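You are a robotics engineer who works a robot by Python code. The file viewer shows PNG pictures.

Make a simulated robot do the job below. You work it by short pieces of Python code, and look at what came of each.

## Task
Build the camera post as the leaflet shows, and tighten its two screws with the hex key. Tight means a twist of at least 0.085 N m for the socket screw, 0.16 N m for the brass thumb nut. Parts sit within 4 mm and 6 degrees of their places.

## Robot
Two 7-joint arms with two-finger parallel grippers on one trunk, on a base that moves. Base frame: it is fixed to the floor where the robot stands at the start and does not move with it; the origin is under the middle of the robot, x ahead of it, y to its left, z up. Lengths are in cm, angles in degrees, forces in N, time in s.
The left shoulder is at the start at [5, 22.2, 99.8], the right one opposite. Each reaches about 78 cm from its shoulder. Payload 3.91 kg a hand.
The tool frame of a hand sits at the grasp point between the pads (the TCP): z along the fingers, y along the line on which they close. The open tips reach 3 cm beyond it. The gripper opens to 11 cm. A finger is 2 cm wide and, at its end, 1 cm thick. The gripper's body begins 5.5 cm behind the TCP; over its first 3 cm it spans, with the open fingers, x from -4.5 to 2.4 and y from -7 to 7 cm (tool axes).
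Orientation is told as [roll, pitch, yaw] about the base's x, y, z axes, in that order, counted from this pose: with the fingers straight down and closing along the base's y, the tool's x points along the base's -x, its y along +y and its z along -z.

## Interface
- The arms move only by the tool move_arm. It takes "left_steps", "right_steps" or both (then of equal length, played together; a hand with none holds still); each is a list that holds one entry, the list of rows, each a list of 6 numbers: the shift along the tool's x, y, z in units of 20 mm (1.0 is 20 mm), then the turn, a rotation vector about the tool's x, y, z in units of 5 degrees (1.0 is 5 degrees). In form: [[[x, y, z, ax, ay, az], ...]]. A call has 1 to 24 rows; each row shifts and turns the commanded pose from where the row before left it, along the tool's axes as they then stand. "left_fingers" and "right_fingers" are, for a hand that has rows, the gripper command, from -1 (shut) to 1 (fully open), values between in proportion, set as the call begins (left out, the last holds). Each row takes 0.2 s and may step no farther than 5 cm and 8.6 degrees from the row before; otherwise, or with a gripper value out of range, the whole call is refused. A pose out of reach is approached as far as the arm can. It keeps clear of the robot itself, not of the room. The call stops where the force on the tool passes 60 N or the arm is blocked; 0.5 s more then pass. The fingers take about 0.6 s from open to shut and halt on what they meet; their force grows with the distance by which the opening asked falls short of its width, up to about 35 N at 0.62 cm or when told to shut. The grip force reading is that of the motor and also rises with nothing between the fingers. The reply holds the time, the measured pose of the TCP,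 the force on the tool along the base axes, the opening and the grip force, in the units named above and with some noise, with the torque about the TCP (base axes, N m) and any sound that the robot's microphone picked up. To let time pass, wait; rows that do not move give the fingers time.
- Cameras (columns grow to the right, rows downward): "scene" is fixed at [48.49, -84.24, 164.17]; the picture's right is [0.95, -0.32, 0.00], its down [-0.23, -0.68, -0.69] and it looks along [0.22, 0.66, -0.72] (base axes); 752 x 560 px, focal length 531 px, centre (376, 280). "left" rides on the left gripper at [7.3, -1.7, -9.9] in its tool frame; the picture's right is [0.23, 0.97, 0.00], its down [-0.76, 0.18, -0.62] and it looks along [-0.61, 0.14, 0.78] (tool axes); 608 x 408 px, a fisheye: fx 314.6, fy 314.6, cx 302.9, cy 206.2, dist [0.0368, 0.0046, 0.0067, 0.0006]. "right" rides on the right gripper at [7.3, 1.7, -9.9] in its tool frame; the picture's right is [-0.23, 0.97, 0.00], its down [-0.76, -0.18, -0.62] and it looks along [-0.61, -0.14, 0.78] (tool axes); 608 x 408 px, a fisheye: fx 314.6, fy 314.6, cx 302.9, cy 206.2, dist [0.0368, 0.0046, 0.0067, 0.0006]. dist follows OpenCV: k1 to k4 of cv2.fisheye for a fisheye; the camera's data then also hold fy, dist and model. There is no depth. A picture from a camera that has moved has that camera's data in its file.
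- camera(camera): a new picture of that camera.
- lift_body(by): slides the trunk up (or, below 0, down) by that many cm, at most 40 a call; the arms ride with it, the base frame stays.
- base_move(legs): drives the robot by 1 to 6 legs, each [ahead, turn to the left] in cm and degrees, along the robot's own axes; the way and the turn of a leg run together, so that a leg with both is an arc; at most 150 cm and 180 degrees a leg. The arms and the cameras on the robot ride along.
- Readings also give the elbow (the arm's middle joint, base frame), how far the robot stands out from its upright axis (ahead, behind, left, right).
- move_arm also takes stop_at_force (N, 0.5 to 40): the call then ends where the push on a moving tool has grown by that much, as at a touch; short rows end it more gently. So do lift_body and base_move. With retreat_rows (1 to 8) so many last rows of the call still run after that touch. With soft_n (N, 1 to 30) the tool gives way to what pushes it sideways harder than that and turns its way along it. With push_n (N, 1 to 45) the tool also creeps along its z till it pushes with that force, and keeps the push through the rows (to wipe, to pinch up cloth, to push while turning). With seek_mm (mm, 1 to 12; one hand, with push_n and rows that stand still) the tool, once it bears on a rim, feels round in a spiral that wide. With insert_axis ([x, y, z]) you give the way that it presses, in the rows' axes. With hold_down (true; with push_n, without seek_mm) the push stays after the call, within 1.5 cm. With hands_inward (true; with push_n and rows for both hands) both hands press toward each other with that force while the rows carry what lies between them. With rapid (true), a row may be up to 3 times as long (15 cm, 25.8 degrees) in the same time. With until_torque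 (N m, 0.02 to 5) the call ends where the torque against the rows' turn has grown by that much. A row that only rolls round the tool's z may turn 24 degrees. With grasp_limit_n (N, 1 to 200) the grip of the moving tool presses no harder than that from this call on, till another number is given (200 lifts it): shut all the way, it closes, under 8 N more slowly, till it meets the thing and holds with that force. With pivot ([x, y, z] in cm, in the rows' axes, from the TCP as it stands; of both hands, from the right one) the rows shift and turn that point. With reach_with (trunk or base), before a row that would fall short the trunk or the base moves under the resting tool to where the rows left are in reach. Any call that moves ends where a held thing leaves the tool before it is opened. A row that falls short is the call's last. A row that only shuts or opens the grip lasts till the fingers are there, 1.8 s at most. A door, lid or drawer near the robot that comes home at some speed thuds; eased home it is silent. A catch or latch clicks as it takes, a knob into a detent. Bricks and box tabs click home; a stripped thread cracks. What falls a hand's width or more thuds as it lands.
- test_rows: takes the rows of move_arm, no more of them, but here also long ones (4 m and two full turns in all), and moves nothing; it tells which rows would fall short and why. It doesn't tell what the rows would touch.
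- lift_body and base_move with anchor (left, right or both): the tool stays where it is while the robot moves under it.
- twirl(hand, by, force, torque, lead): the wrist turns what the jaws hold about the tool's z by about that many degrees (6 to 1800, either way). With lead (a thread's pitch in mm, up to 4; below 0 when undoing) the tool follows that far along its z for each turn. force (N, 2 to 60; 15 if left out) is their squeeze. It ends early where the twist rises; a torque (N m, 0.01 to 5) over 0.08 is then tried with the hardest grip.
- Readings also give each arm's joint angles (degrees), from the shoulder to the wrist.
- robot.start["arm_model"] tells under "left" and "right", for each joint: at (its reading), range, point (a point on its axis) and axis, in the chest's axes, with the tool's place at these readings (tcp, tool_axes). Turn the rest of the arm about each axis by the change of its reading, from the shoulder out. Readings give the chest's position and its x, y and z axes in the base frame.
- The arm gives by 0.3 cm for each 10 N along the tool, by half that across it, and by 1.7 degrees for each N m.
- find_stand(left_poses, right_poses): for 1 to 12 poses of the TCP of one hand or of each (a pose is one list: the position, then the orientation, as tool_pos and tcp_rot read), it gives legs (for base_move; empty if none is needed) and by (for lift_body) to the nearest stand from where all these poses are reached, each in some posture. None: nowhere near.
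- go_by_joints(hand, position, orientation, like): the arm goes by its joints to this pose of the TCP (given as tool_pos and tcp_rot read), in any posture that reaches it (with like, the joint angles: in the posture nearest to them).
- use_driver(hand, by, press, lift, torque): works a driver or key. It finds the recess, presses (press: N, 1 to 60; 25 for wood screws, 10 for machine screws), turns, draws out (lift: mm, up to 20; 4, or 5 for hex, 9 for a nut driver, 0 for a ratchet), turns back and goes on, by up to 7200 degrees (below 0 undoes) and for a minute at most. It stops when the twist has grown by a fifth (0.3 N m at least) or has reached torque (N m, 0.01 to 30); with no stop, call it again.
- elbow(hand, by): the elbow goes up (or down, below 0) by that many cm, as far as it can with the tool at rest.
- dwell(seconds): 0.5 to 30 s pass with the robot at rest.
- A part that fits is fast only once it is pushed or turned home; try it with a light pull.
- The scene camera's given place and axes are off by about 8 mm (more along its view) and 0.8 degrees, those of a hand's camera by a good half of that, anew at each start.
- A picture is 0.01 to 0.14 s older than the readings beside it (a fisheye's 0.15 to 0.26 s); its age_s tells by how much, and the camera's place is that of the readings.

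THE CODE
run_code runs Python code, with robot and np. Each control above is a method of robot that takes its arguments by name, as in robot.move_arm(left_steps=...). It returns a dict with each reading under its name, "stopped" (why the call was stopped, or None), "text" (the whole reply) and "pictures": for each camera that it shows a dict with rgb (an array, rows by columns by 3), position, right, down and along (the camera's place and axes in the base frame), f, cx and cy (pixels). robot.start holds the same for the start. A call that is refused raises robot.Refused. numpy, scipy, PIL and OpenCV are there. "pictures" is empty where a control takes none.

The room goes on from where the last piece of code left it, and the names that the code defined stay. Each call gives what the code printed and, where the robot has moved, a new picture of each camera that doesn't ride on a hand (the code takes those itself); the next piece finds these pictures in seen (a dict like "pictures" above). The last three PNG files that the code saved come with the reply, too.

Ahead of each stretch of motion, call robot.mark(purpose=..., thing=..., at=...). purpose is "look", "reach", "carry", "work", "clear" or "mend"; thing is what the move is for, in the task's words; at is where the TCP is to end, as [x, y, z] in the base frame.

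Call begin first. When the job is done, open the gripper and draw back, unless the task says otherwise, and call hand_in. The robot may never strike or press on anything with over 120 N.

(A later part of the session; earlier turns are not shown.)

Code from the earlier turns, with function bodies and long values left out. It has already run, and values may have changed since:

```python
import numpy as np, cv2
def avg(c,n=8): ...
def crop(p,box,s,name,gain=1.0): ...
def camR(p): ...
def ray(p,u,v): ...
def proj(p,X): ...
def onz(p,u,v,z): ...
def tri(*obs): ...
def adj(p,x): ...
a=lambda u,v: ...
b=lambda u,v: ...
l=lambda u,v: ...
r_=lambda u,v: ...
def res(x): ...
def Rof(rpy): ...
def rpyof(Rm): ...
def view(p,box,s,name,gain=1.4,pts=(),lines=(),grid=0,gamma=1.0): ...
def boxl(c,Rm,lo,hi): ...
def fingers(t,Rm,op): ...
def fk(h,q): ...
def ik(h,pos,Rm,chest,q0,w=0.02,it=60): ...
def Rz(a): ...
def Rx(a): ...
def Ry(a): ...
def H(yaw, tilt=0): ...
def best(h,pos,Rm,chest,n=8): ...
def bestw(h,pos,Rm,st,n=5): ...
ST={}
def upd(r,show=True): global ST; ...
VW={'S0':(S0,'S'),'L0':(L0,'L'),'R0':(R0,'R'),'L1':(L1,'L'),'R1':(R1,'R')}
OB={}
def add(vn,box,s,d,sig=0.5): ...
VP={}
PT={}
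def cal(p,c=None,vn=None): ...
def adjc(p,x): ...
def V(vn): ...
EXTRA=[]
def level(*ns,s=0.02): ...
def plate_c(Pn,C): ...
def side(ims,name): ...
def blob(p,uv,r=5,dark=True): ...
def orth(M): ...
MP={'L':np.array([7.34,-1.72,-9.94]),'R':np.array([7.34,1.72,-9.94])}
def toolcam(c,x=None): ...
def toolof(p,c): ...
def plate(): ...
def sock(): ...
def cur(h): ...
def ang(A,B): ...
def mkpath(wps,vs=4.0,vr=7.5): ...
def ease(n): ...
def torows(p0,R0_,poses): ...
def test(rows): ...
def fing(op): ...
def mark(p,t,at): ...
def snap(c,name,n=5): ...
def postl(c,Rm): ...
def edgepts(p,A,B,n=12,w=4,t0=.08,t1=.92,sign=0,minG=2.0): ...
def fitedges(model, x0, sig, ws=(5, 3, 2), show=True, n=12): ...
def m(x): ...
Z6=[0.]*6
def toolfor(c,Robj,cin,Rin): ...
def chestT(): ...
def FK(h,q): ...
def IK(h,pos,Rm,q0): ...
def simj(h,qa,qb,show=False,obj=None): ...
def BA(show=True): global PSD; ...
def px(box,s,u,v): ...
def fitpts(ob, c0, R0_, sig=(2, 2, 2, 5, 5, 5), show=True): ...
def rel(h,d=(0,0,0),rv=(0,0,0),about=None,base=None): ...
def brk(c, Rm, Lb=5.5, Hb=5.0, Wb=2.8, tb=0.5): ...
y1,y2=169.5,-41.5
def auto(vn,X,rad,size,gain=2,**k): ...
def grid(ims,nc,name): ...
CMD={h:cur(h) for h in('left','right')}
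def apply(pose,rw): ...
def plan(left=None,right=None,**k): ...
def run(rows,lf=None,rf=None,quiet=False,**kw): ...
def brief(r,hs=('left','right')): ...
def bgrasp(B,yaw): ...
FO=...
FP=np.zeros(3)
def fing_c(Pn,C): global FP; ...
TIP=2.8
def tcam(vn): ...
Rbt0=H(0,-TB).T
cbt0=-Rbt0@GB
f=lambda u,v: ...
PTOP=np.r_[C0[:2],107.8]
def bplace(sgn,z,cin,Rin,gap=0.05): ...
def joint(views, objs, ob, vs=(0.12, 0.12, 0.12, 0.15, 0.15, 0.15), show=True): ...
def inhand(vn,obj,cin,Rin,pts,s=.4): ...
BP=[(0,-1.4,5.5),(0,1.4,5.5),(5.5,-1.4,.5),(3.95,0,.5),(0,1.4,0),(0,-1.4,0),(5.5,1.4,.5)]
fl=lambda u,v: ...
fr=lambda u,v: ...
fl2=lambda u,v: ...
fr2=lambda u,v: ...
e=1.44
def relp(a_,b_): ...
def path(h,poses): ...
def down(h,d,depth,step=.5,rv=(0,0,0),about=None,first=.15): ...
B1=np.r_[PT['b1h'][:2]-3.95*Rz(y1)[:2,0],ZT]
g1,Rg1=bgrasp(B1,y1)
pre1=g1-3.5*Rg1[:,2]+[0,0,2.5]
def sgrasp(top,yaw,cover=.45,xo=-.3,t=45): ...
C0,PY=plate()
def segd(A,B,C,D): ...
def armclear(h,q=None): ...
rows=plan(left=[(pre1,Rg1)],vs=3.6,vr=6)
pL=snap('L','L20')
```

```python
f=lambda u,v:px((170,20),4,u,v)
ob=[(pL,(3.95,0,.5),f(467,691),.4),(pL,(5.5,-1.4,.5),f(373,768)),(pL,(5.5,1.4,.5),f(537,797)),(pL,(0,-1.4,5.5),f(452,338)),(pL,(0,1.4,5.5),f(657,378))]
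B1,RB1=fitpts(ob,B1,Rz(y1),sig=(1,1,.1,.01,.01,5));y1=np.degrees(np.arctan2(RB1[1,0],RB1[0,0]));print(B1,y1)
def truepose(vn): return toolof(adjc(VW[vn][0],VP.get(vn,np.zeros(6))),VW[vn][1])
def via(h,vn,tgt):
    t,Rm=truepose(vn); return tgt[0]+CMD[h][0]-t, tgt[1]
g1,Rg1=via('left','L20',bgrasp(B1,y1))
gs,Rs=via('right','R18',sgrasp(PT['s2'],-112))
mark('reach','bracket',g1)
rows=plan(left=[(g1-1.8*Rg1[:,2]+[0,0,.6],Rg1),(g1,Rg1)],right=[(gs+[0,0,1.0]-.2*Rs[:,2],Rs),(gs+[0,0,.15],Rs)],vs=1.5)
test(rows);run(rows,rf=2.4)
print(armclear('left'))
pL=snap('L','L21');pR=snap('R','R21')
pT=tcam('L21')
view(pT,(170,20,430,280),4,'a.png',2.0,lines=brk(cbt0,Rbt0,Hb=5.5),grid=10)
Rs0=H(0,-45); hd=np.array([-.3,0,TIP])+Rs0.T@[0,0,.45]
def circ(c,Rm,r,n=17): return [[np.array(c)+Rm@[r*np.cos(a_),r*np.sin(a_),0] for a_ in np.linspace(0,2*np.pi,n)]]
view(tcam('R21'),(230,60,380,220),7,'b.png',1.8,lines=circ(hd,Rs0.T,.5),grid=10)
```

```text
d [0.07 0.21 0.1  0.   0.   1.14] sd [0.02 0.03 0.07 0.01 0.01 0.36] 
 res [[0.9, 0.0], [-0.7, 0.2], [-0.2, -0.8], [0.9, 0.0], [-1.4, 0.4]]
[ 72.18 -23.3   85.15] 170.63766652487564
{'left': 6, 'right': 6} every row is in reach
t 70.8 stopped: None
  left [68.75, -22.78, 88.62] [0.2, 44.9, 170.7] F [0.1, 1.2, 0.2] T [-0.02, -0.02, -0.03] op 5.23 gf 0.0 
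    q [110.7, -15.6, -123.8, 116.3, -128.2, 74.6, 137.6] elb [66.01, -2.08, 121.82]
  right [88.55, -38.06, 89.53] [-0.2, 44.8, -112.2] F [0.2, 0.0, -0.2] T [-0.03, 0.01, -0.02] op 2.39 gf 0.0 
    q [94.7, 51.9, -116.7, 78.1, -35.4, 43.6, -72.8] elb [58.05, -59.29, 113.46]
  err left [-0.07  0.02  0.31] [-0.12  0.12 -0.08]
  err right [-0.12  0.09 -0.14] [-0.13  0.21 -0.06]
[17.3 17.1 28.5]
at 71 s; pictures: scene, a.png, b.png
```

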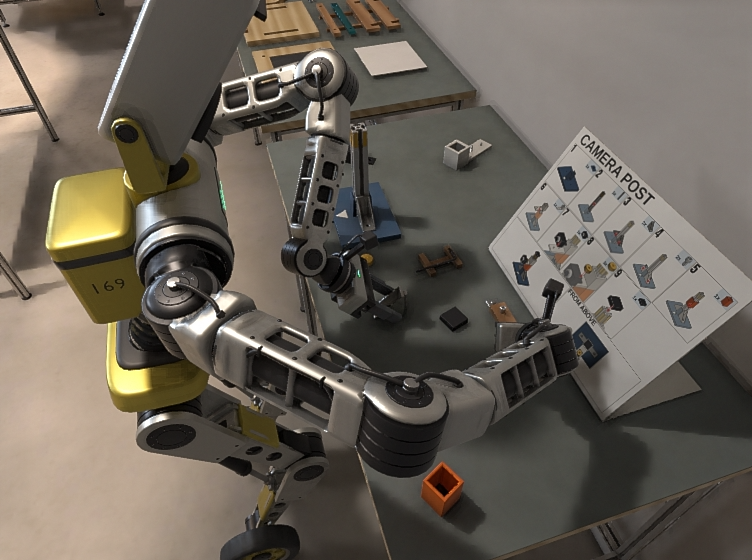

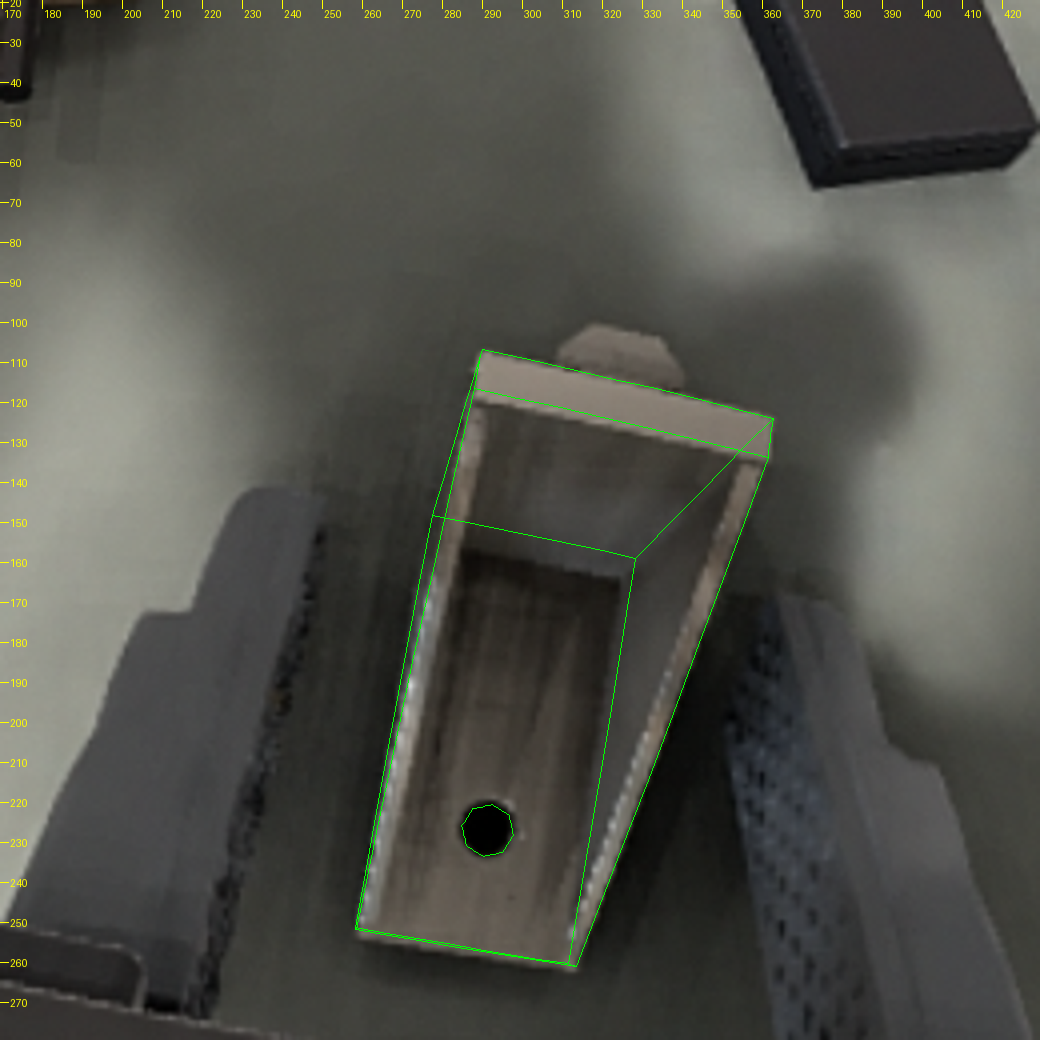

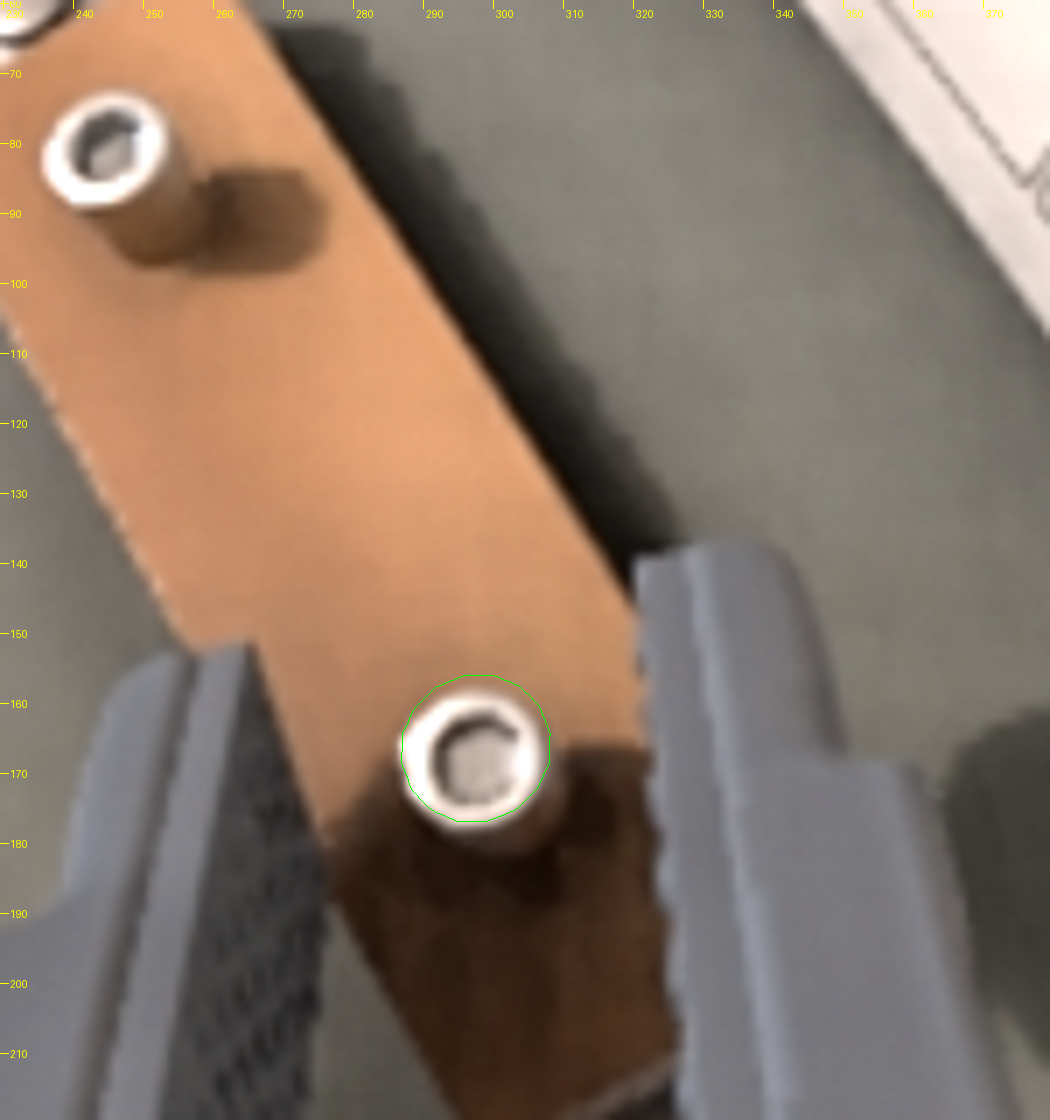

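```python
add('R21',(230,60),7,dict(s1=(106,148,.3),s2=(474,759,.3)))
add('L20',(170,20),4,dict(b1h=(467,691),capB=(728,178,1),capA=(899,154,1),capD=(830,8,1),capC=(672,24,1),key=(104,150,1)))
add('L21',(170,20),4,dict(b1h=(489,830),capB=(846,147,1)))
add('L19',(0,0),2,dict(b1h=(710,214,.7),nut=(493,281,.7),cBR=(360,170,.7),tip=(296,421,.7),triR=(299,375,.7)))
FO+=[('R',(1,1.2,3),(230+634/7-.5,60+561/7-.5)),('R',(1,-1.2,3),(230+252/7-.5,60+642/7-.5)),('L',(1,-2.61,3),(170+327/4-.5,20+497/4-.5)),('L',(1,2.61,3),(170+767/4-.5,20+594/4-.5)),('L',(-1,2.61,3),(170+720/4-.5,20+712/4-.5))]
BA(); C0,PY=plate();print(C0,PY,FP)
for n in['s1','s2','hoA','slAb']: print(n,PT[n],PSD[n])
t,Rm=truepose('R21'); s=Rm.T@(PT['s2']-t); print(VP['R21'],t,s,'cover',(TIP-s[2])/.707, 'crossing x',s[0]-(TIP-s[2]))
```

```text
cost 90.3 n 380
S [-0.56 -0.09  0.35 -1.27 -0.86 -0.08] [0.33 0.34 0.25 0.17 0.18 0.18]
L [ 0.04 -0.43 -0.38  0.06 -0.19 -0.38] [0.03 0.06 0.07 0.11 0.1  0.09]
R [ 0.2  -0.06  0.07 -0.07  0.23 -0.3 ] [0.04 0.06 0.07 0.14 0.12 0.1 ]
S0 0.37 [-0.  0.  0. -0. -0.  0.] [('capB', [0.6, -1.4])]
L1 0.39 [ 0.03  0.05  0.03 -0.02 -0.06 -0.12] [('camT1', [-0.6, 1.3])]
R9 0.35 [ 0.09 -0.04 -0.03  0.05  0.07  0.05] [('camT2', [-0.1, -1.3])]
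[73.03  5.31 86.53] -3.507749559689117 [ 0.01 -0.03 -0.2   0.07]
s1 [ 89.35 -31.    87.74] [0.06 0.07 0.11]
s2 [ 89.27 -36.58  87.74] [0.06 0.06 0.11]
hoA [ 87.9  -28.76  86.34] [0.07 0.14 0.18]
slAb [ 62.59 -57.55  85.1 ] [0.11 0.12 0.11]
[ 0.08 -0.   -0.02  0.01  0.03 -0.01] [ 88.66 -38.21  89.66] [-0.12 -0.04  2.59] cover 0.3029343753182054 crossing x -0.3376337698494709
at 71 s; pictures: none, as the robot has not moved
```

```python
run({'left':[Z6]},lf=0)
mark('reach','screw',CMD['right'][0])
t0,R0_=CMD['right']
run(path('right',[(t0+[0,0,-.08]-.04*R0_[:,1],R0_)]*5),rf=0,grasp_limit_n=16)
pL=snap('L','L22');pR=snap('R','R22')
side([view(tcam('L22'),(240,80,390,280),4.5,None,2.0,grid=10),view(tcam('R22'),(250,110,350,210),8,None,1.8,lines=circ(hd,Rs0.T,.5),grid=10)],'a.png')
```

```text
t 71.9 stopped: None
  left [68.78, -22.78, 88.67] [0.3, 44.9, 171.1] F [0.8, 0.0, -0.4] T [-0.01, 0.02, 0.01] op 2.71 gf 34.5 
    q [110.6, -15.7, -123.8, 116.2, -128.0, 74.8, 137.7] elb [66.01, -2.08, 121.82]
  err left [-0.04  0.02  0.36] [-0.19  0.13  0.25]
t 73.9 stopped: None
  right [88.57, -38.02, 89.48] [-0.2, 44.8, -112.2] F [0.3, 0.3, -0.6] T [-0.01, 0.03, -0.01] op 0.85 gf 19.1 
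    q [94.5, 51.9, -116.7, 78.1, -35.4, 43.5, -72.9] elb [58.34, -59.14, 113.37]
  err right [-0.07  0.12 -0.11] [-0.13  0.21 -0.06]
at 74 s; pictures: scene, a.png
```

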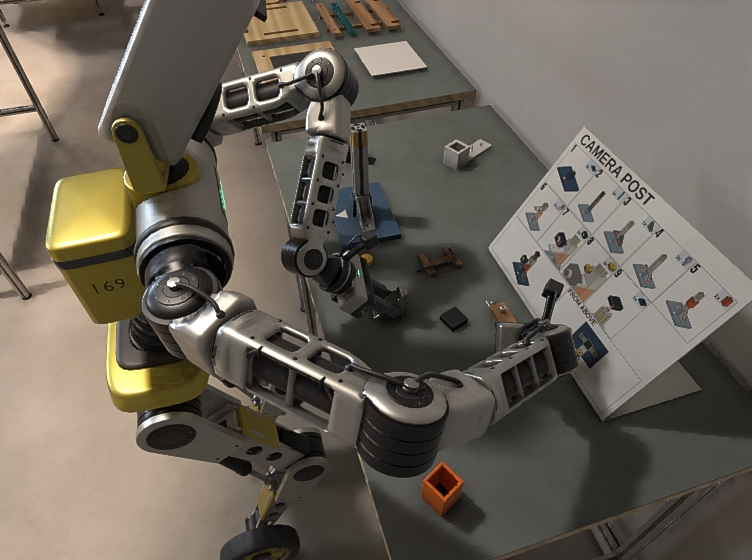

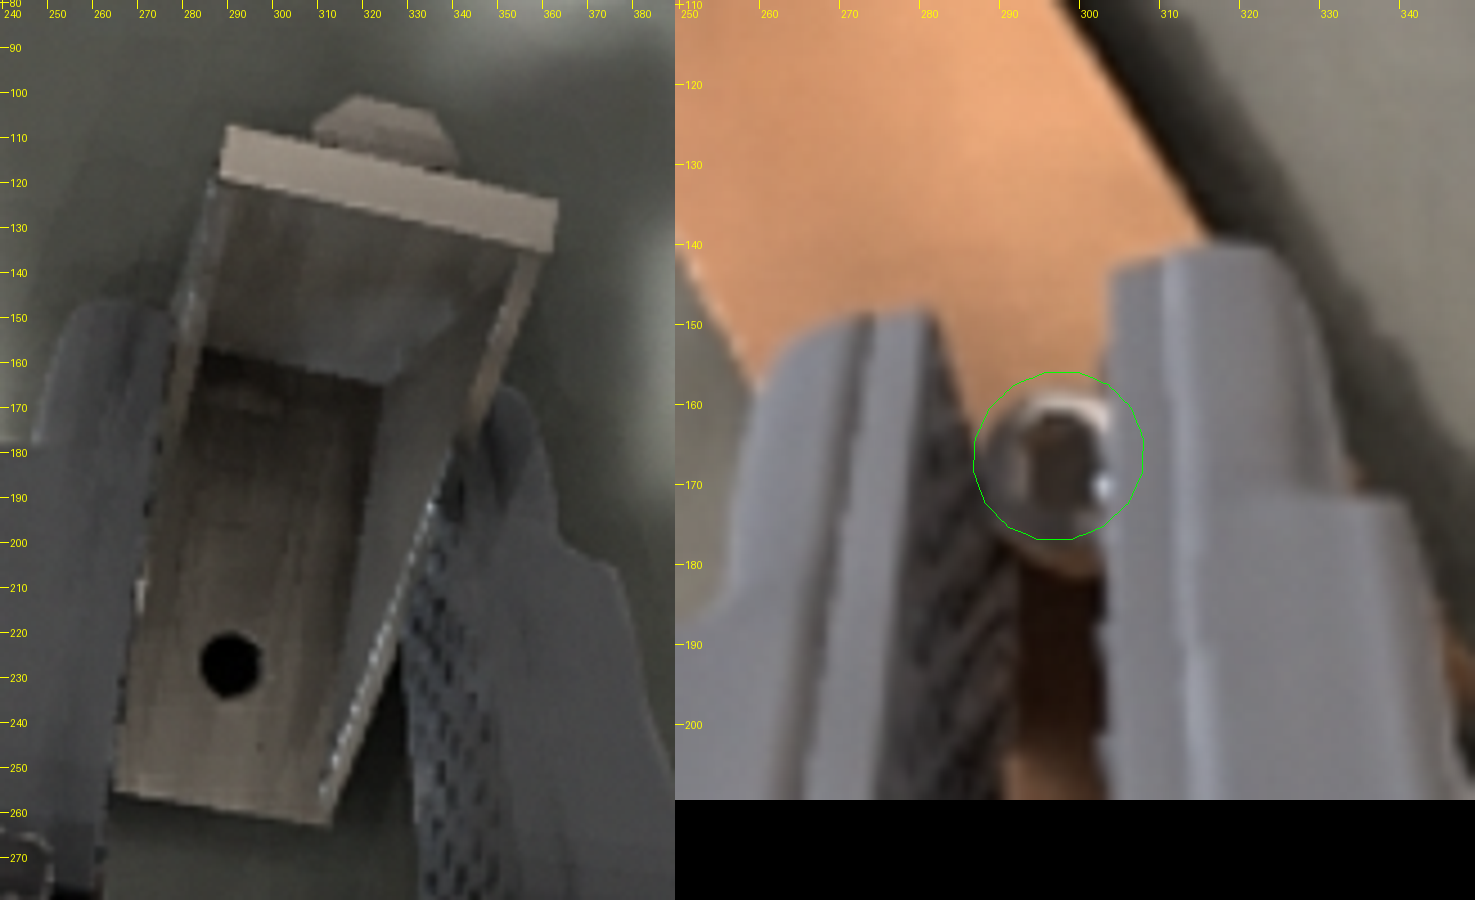

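```python
pT=tcam('L22');f=lambda u,v:px((240,80),4.5,u,v)
ob=[(pT,(3.95,0,.5),f(231,665),.4),(pT,(5.5,1.4,.5),f(330,826)),(pT,(0,-1.4,5.5),f(227,124)),(pT,(0,1.4,5.5),f(558,200))]
cb1,Rb1=fitpts(ob,cbt0,Rbt0,sig=(.15,.05,.15,.1,.3,.1));print(cb1)
tl,Rl=CMD['left'];tr,Rr=CMD['right']
mark('carry','bracket',[73.3,10.2,112.3])
rows=plan(left=[(tl+[-.5,.3,4.5],Rl)],right=[(tr+[0,0,2.4],Rr)],n=7)
run(rows)
pR=snap('R','R23')
side([view(tcam('R22'),(250,110,350,210),7,None,2.2,grid=10),view(tcam('R23'),(250,110,350,210),7,None,2.2,grid=10)],'a.png')
```

```text
d [ 0.04 -0.02 -0.15 -0.   -0.07  0.05] sd [0.04 0.02 0.05 0.1  0.26 0.09] 
 res [[0.7, 0.2], [0.7, -0.6], [-0.7, -0.4], [-0.5, 0.6]]
[-0.03 -0.02  4.7 ]
t 75.7 stopped: None
  left [68.48, -22.29, 93.19] [0.3, 44.9, 171.1] F [0.1, -0.8, -0.3] T [-0.02, 0.02, -0.04] op 2.71 gf 35.0 
    q [113.4, -10.3, -116.1, 120.1, -123.7, 78.7, 132.1] elb [66.36, 0.11, 123.93]
  right [88.79, -38.02, 92.01] [-0.2, 44.8, -112.2] F [-0.8, -0.1, 0.0] T [-0.03, 0.0, -0.02] op 0.85 gf 19.0 
    q [97.7, 52.4, -116.8, 79.2, -36.5, 45.2, -70.0] elb [57.98, -59.34, 114.73]
  err left [0.16 0.21 0.38] [-0.19  0.13  0.25]
  err right [0.15 0.12 0.02] [-0.13  0.21 -0.06]
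at 76 s; pictures: scene, a.png
```

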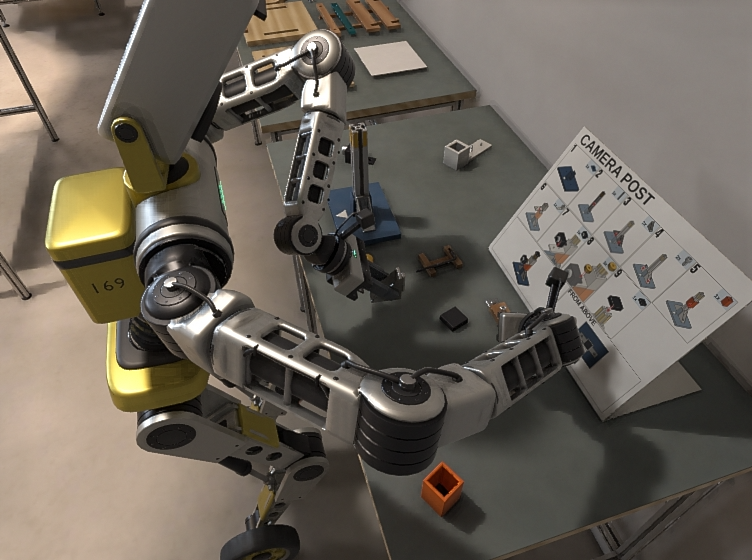

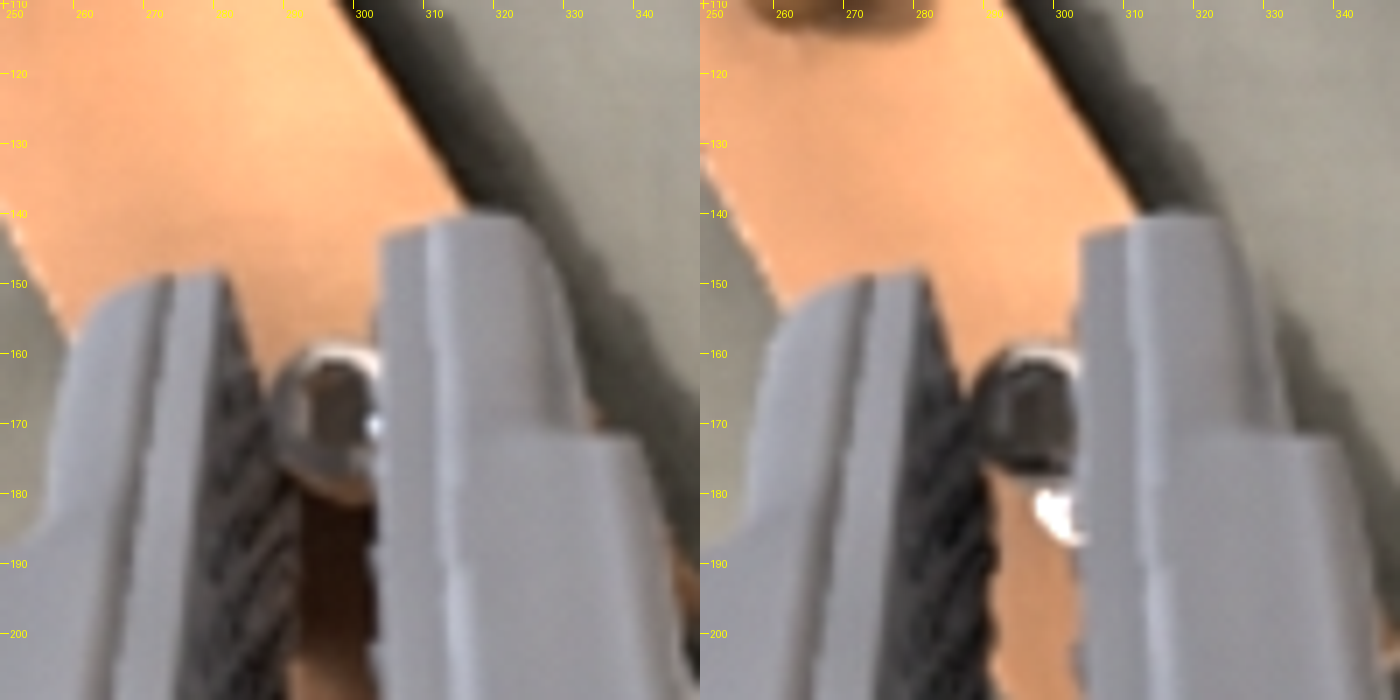

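```python
PTOP=np.r_[C0[:2]+[-.03,-.05],107.8]
tB,RB=bplace(+1,108.9,cb1,Rb1,gap=.08); tB=tB+[-.03,-.05,0]
Ro=H(-112,-71); camo=PTOP+Rz(-112)@[15.8,0,12.2]; Rob=camo-Ro@MP['R'];print(tB,Rob)
rows=plan(left=[([65.5,-12,111],H(145,-27)),([66,0,118],H(122,-25)),([69.5,8.5,116.5],H(100,-38)),(tB,RB)],right=[([84,-32,98],H(-112,-50)),([76,-16,106],H(-112,-62)),(Rob,Ro)],vs=3.6,vr=6.5)
r=test(rows)
if 'every row' in r['text']:
    run(rows)
    pL=snap('L','L24');pR=snap('R','R24')
    tn,Rn=toolof(VW['L24'][0],'L');print(tn,rpyof(Rn))
    ln=brk(tn+Rn@cb1,Rn@Rb1,Hb=5.5)+postl(PTOP-[0,0,11],Rz(PY))
    view(pR,(150,0,480,270),4,'a.png',1.5,lines=ln,grid=10,pts=list(PT.values()));view(pL,(150,0,480,290),4,'b.png',1.6,lines=ln,grid=10,pts=list(PT.values()))
```

```text
[ 73.28  10.14 112.24] [ 68.11  -2.24 109.82]
{'left': 18, 'right': 18} every row is in reach
t 79.8 stopped: None
  left [73.47, 10.4, 112.21] [-0.2, 45.2, 86.4] F [-0.2, 0.3, -1.1] T [0.01, 0.01, -0.02] op 2.71 gf 35.4 
    q [104.2, 73.7, -82.6, 101.1, -42.2, 86.4, -57.6] elb [50.21, 35.71, 116.02]
  right [68.16, -2.29, 109.77] [0.6, 71.3, -111.8] F [0.1, 0.3, 0.5] T [-0.04, 0.01, -0.03] op 0.85 gf 18.9 
    q [144.2, 6.9, -129.4, 128.9, -21.5, -31.1, -19.7] elb [56.98, -39.03, 136.29]
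  err left [ 0.19  0.26 -0.03] [-0.14 -0.17  0.01]
  err right [ 0.05 -0.05 -0.05] [ 0.21 -0.29 -0.37]
[ 73.47  10.2  112.18] [-0.52 45.28 86.13]
at 80 s; pictures: scene, a.png, b.png
```

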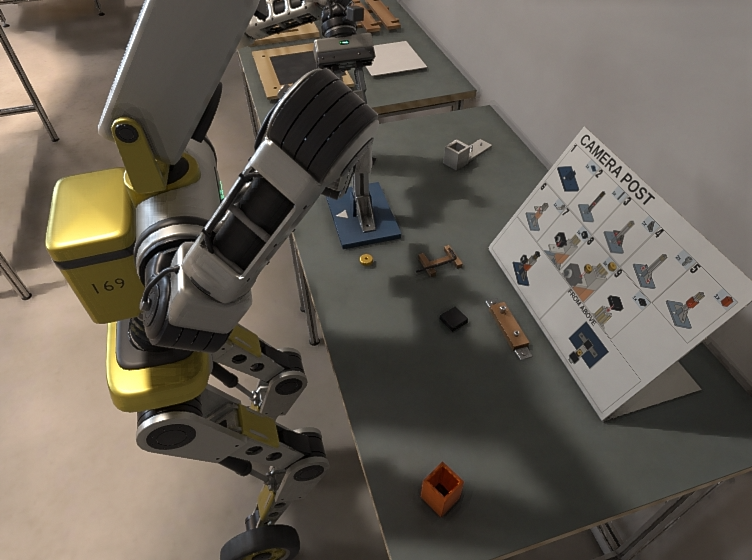

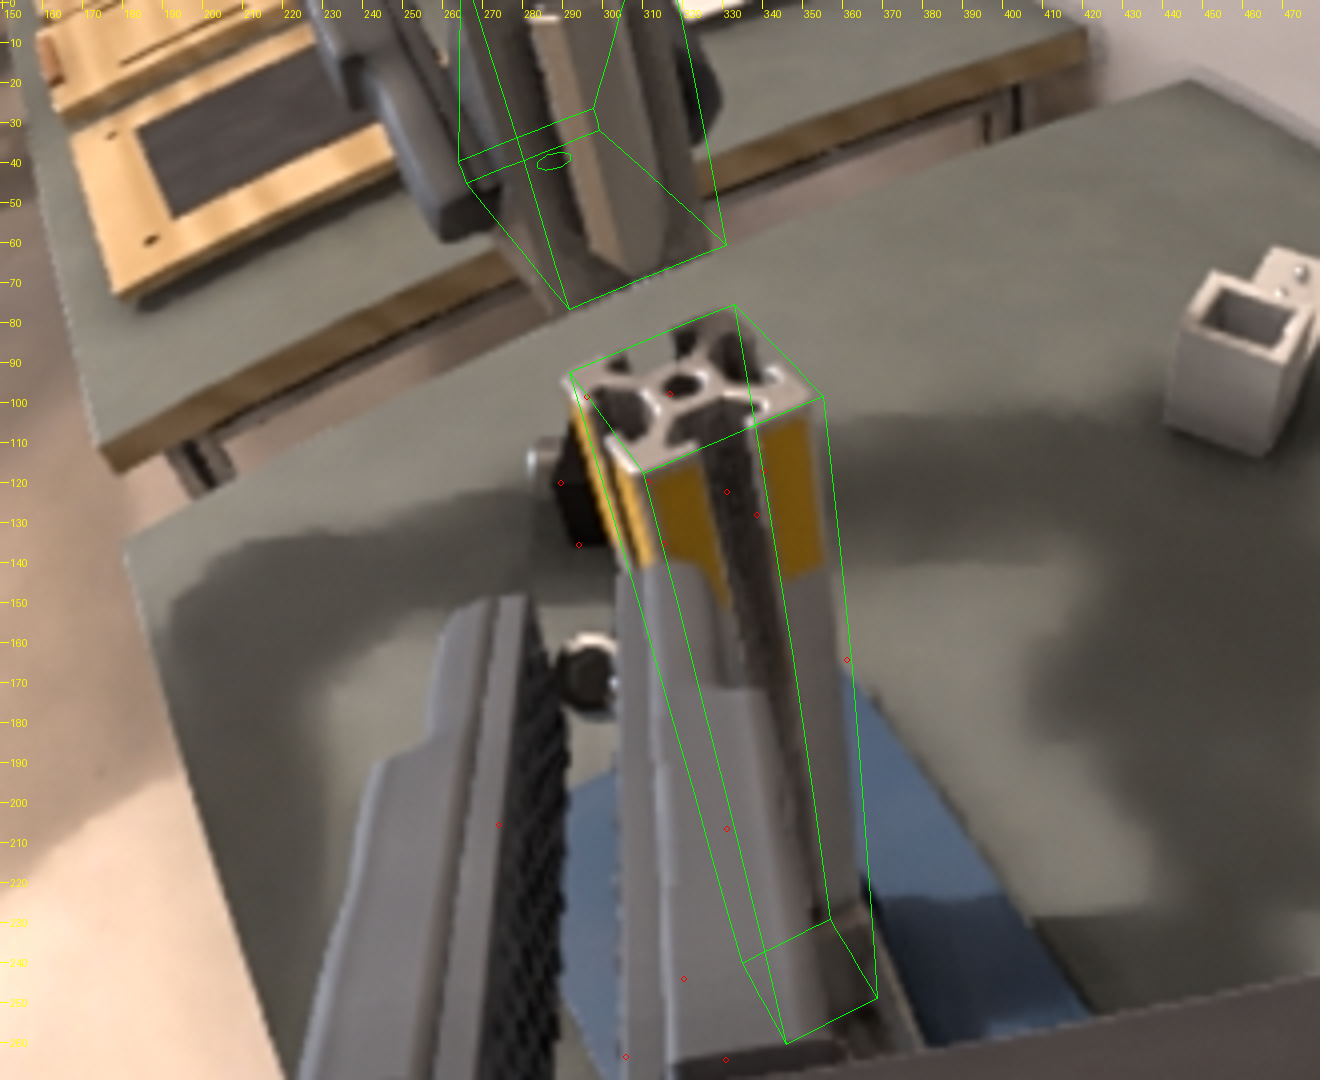

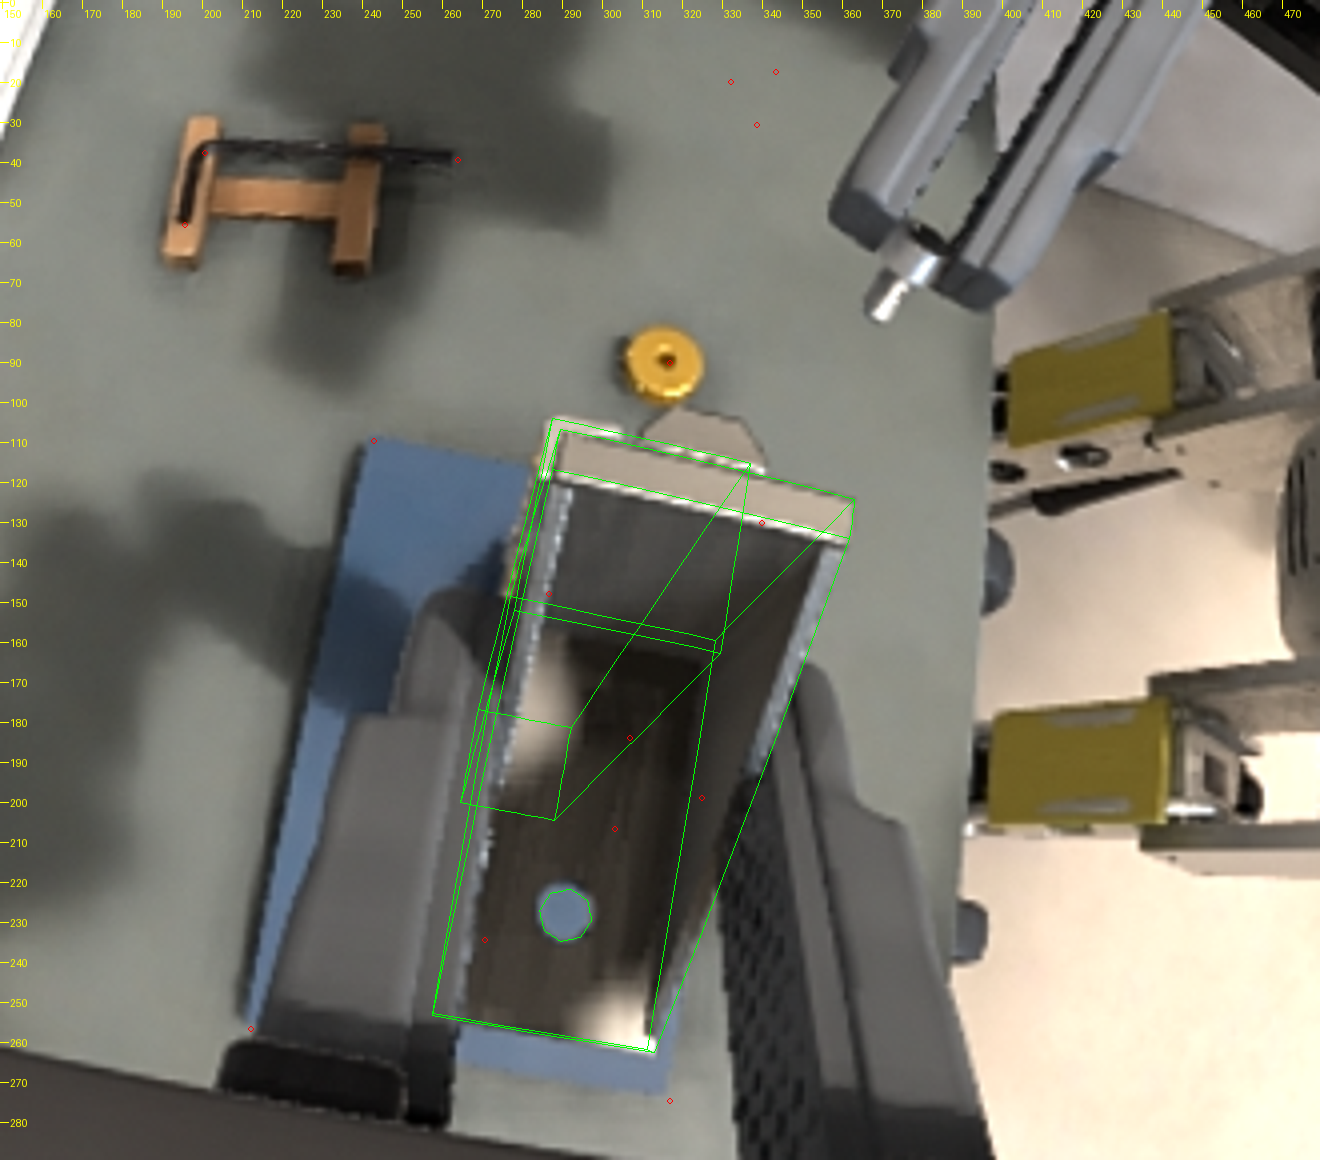

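```python
view(pR,(250,0,370,130),9,'a.png',2.3,grid=10,gamma=.9)
side([view(pL,(265,90,355,170),9,None,1.0,grid=10),view(pL,(350,30,410,90),12,None,1.4,grid=10)],'b.png')
```

```text
at 80 s; pictures: a.png, b.png
```

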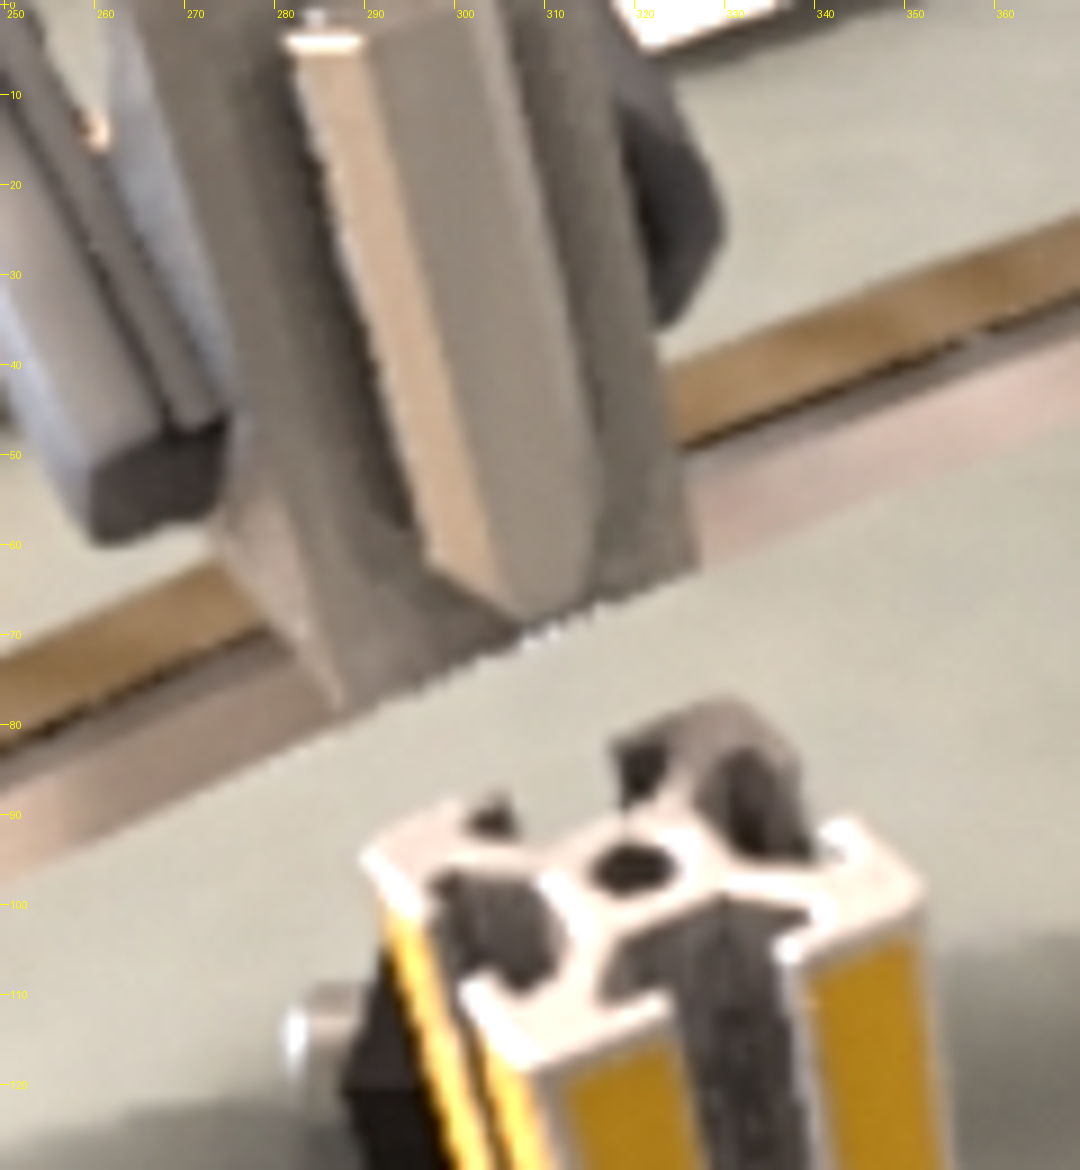

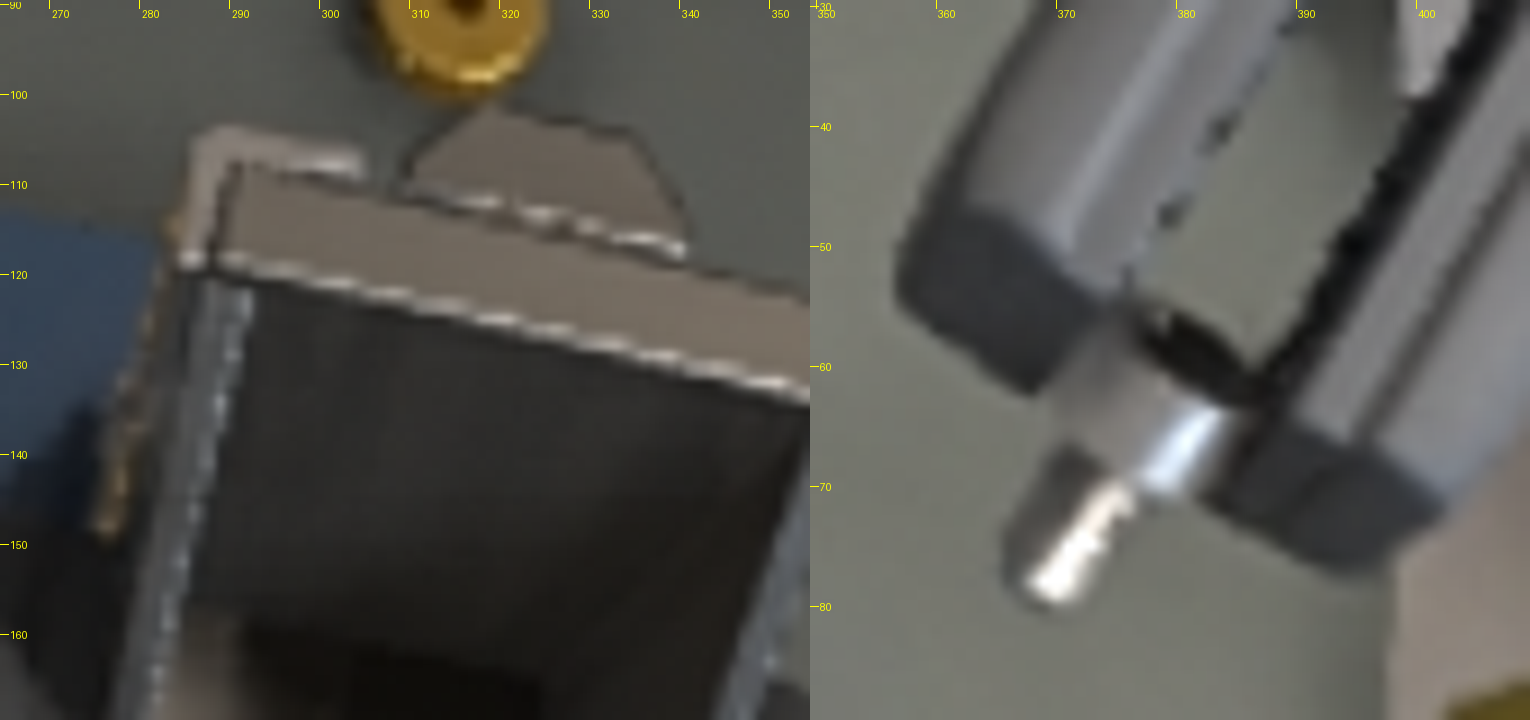

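```python
fr=lambda u,v:px((250,0),9,u,v);fl=lambda u,v:px((265,90),9,u,v);fl2=lambda u,v:px((150,0),4,u,v);fs=lambda u,v:px((350,30),12,u-810,v)
tr,Rr=toolof(VW['R24'][0],'R')
ob=[('R24','post',(0,0,0),fr(633,868),.3),('R24','post',(-e,e,0),fr(362,855),.7),('R24','post',(e,e,0),fr(730,695),.7),('R24','post',(-e,-e,0),fr(525,1062),.7),('R24','post',(e,-e,0),fr(922,890),.7),
('R24','b',(0,1.4,0),fr(342,712),.5),('R24','b',(0,-1.4,0),fr(700,570),.5),('R24','b',Rb1.T@(np.array([1,1.4,TIP])-cb1),fr(225,415),.7),
('L24','post',(e,-e,0),fl(205,132),.7),('L24','post',(.41,-1.47,0),fl(362,152),.7),('L24','post',(1.47,-.41,0),fl(188,268),.9),
('L24',None,PT['nut'],fl2(667,360),.6),('L24',None,PT['cBR'],fl2(369,434),.6),('L24',None,PT['cFL'],fl2(665,1094),.6),('L24',None,PT['key'],fl2(456,157),.8),
('R24',None,PT['camB2'],fl2(577,545),1),
('L24','rh',(1,.5,TIP),fs(1130,290),1),('L24','rh',(1,-.5,TIP),fs(1292,425),1),('L24','rh',(-1,-.5,TIP),fs(1197,497),1)]+inhand('L24','b',cb1,Rb1,BP)+inhand('R24','rh',np.zeros(3),np.eye(3),[(1,1,3),(-1,-1,3),(0,3,0),(0,-3,0),(3,0,-3),(0,0,10)],.1)
cs,os_=joint(['L24','R24'],{'post':(PTOP,Rz(PY),[.3,.3,.1,.2,.2,.5]),'b':(tn+Rn@cb1,Rn@Rb1,[1,1,1,1,1,1]),'rh':(tr,Rr,[1]*6)},ob)
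print(relp(os_['post'],os_['b']),os_['post'][0])
th,Rh=os_['rh']
def scr(top,Rm,L=1.0):
    top=np.array(top);z=Rm[:,2]
    return circ(top,Rm,.5)+circ(top-.6*z,Rm,.5)+circ(top-(.6+L)*z,Rm,.3)+[[top,top-(.6+L)*z]]
for nm,uv in dict(top=(1195,358),tip=(1050,580)).items():
    o,d=ray(cs['L24'],*fs(*uv));o=Rh.T@(o-th);d=Rh.T@d;X=o-d*o[1]/d[1];print(nm,X,Rs0@(X-[0,0,TIP]))
o,d=ray(toolcam('R'),*px((150,0),4,591,674));print('own cam',[Rs0@(o+d*k-[0,0,TIP]) for k in(14.6,14.9,15.2)])
stop=np.array([-.19,0,2.58])
ln=scr(th+Rh@stop,Rh@Rs0.T,1.0)+fingers(th-.2*Rh[:,2],Rh,1.0)
view(cs['L24'],(350,30,410,90),14,'a.png',1.4,lines=ln)
```

```text
L24 [ 0.12  0.06  0.02 -0.12  0.05 -0.13]
R24 [ 0.05 -0.12  0.21  0.04  0.07  0.1 ]
post [-0.09  0.01  0.05 -0.05 -0.01  0.27]
b [-0.15  0.08 -0.03  0.17  0.2  -0.01]
rh [ 0.14  0.18 -0.12  0.01 -0.01 -0.13]
res [('R24', 'b', [0.4, -1.5]), ('R24', 'b', [1.1, 1.8]), ('L24', 'rh', [-0.5, -2.3])] rms 0.68
sd rel [0.02 0.03 0.03]
(array([0.15, 1.7 , 0.98]), array([-0.18,  0.  , 89.68])) [ 72.92   5.28 107.85]
top [1.24 0.   2.97] [-1.    0.    0.76]
tip [0.37 0.   4.08] [-1.17  0.   -0.64]
own cam [array([ 0.24, -0.04,  0.08]), array([ 0.17, -0.08, -0.21]), array([ 0.1 , -0.12, -0.5 ])]
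at 80 s; pictures: a.png
```

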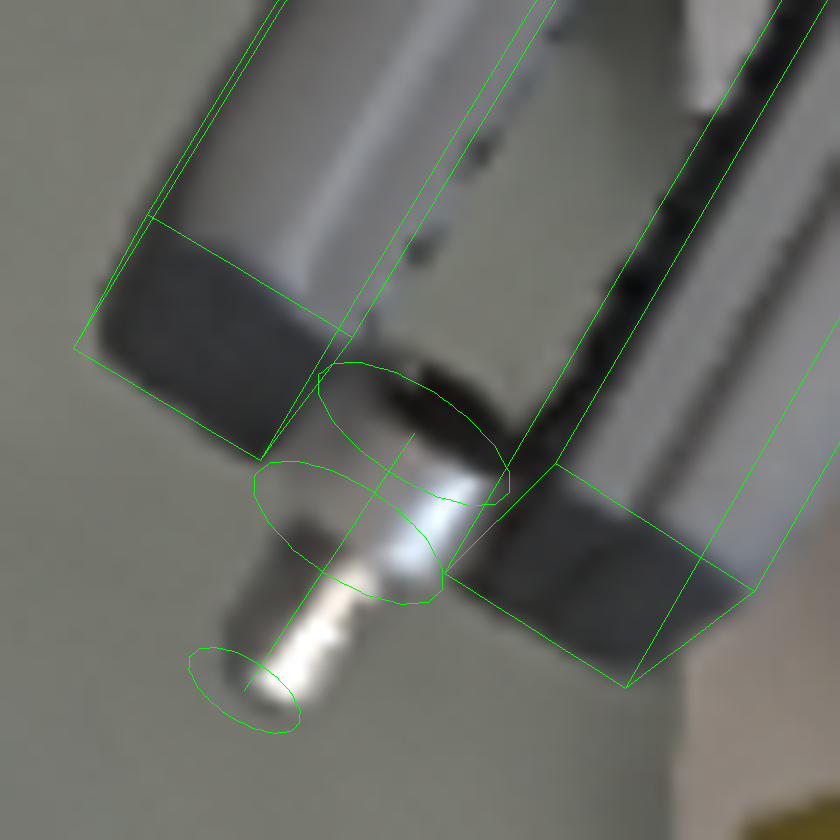

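```python
mark('carry','bracket',CMD['left'][0]+[0,0,-22.2])
r=run(down('left',Rz(PY)@[-.15,-.16,0],4.2,.4,(0.15,0,.3),os_['b'][0]),stop_at_force=6)
pL=snap('L','L25');pR=snap('R','R25')
side([view(pR,(240,10,390,180),5,None,2.0),view(pL,(230,60,410,240),4.7,None,1.3)],'a.png')
```

```text
t 81.3 stopped: stopped in row 5 (left hand): the force on the tool changed by as much as was asked; the commanded pose now lies on the row's line, as far along as the tool got
  left [73.19, 10.2, 111.34] [0.0, 45.3, 87.0] F [0.2, 0.5, 1.5] T [-0.06, -0.01, 0.01] op 2.71 gf 34.7 
    q [102.9, 74.7, -82.6, 102.9, -42.7, 84.7, -57.4] elb [49.54, 35.75, 115.29]
  err left [0. 0. 0.] [0. 0. 0.]
at 81 s; pictures: scene, a.png
```

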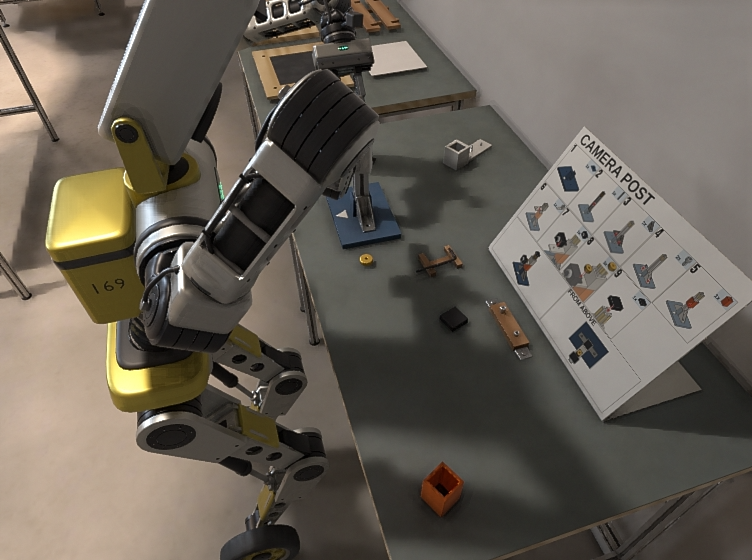

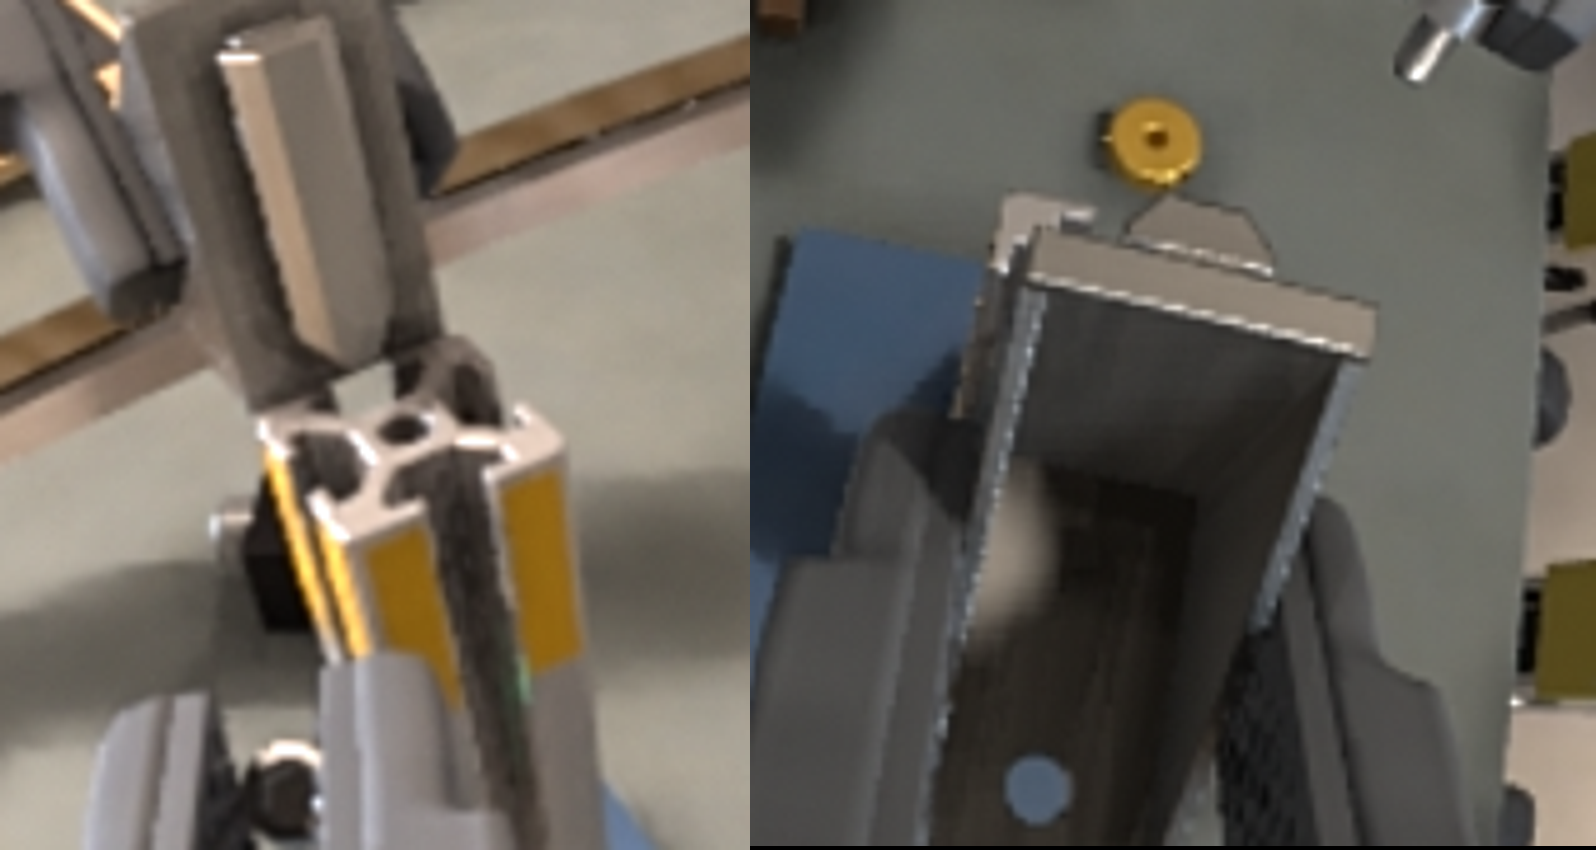

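```python
side([view(pR,(275,55,365,130),9,None,2.6,grid=10,gamma=.9),view(pL,(270,90,330,165),9,None,1.3,grid=10)],'a.png')
```

```text
at 81 s; pictures: a.png
```

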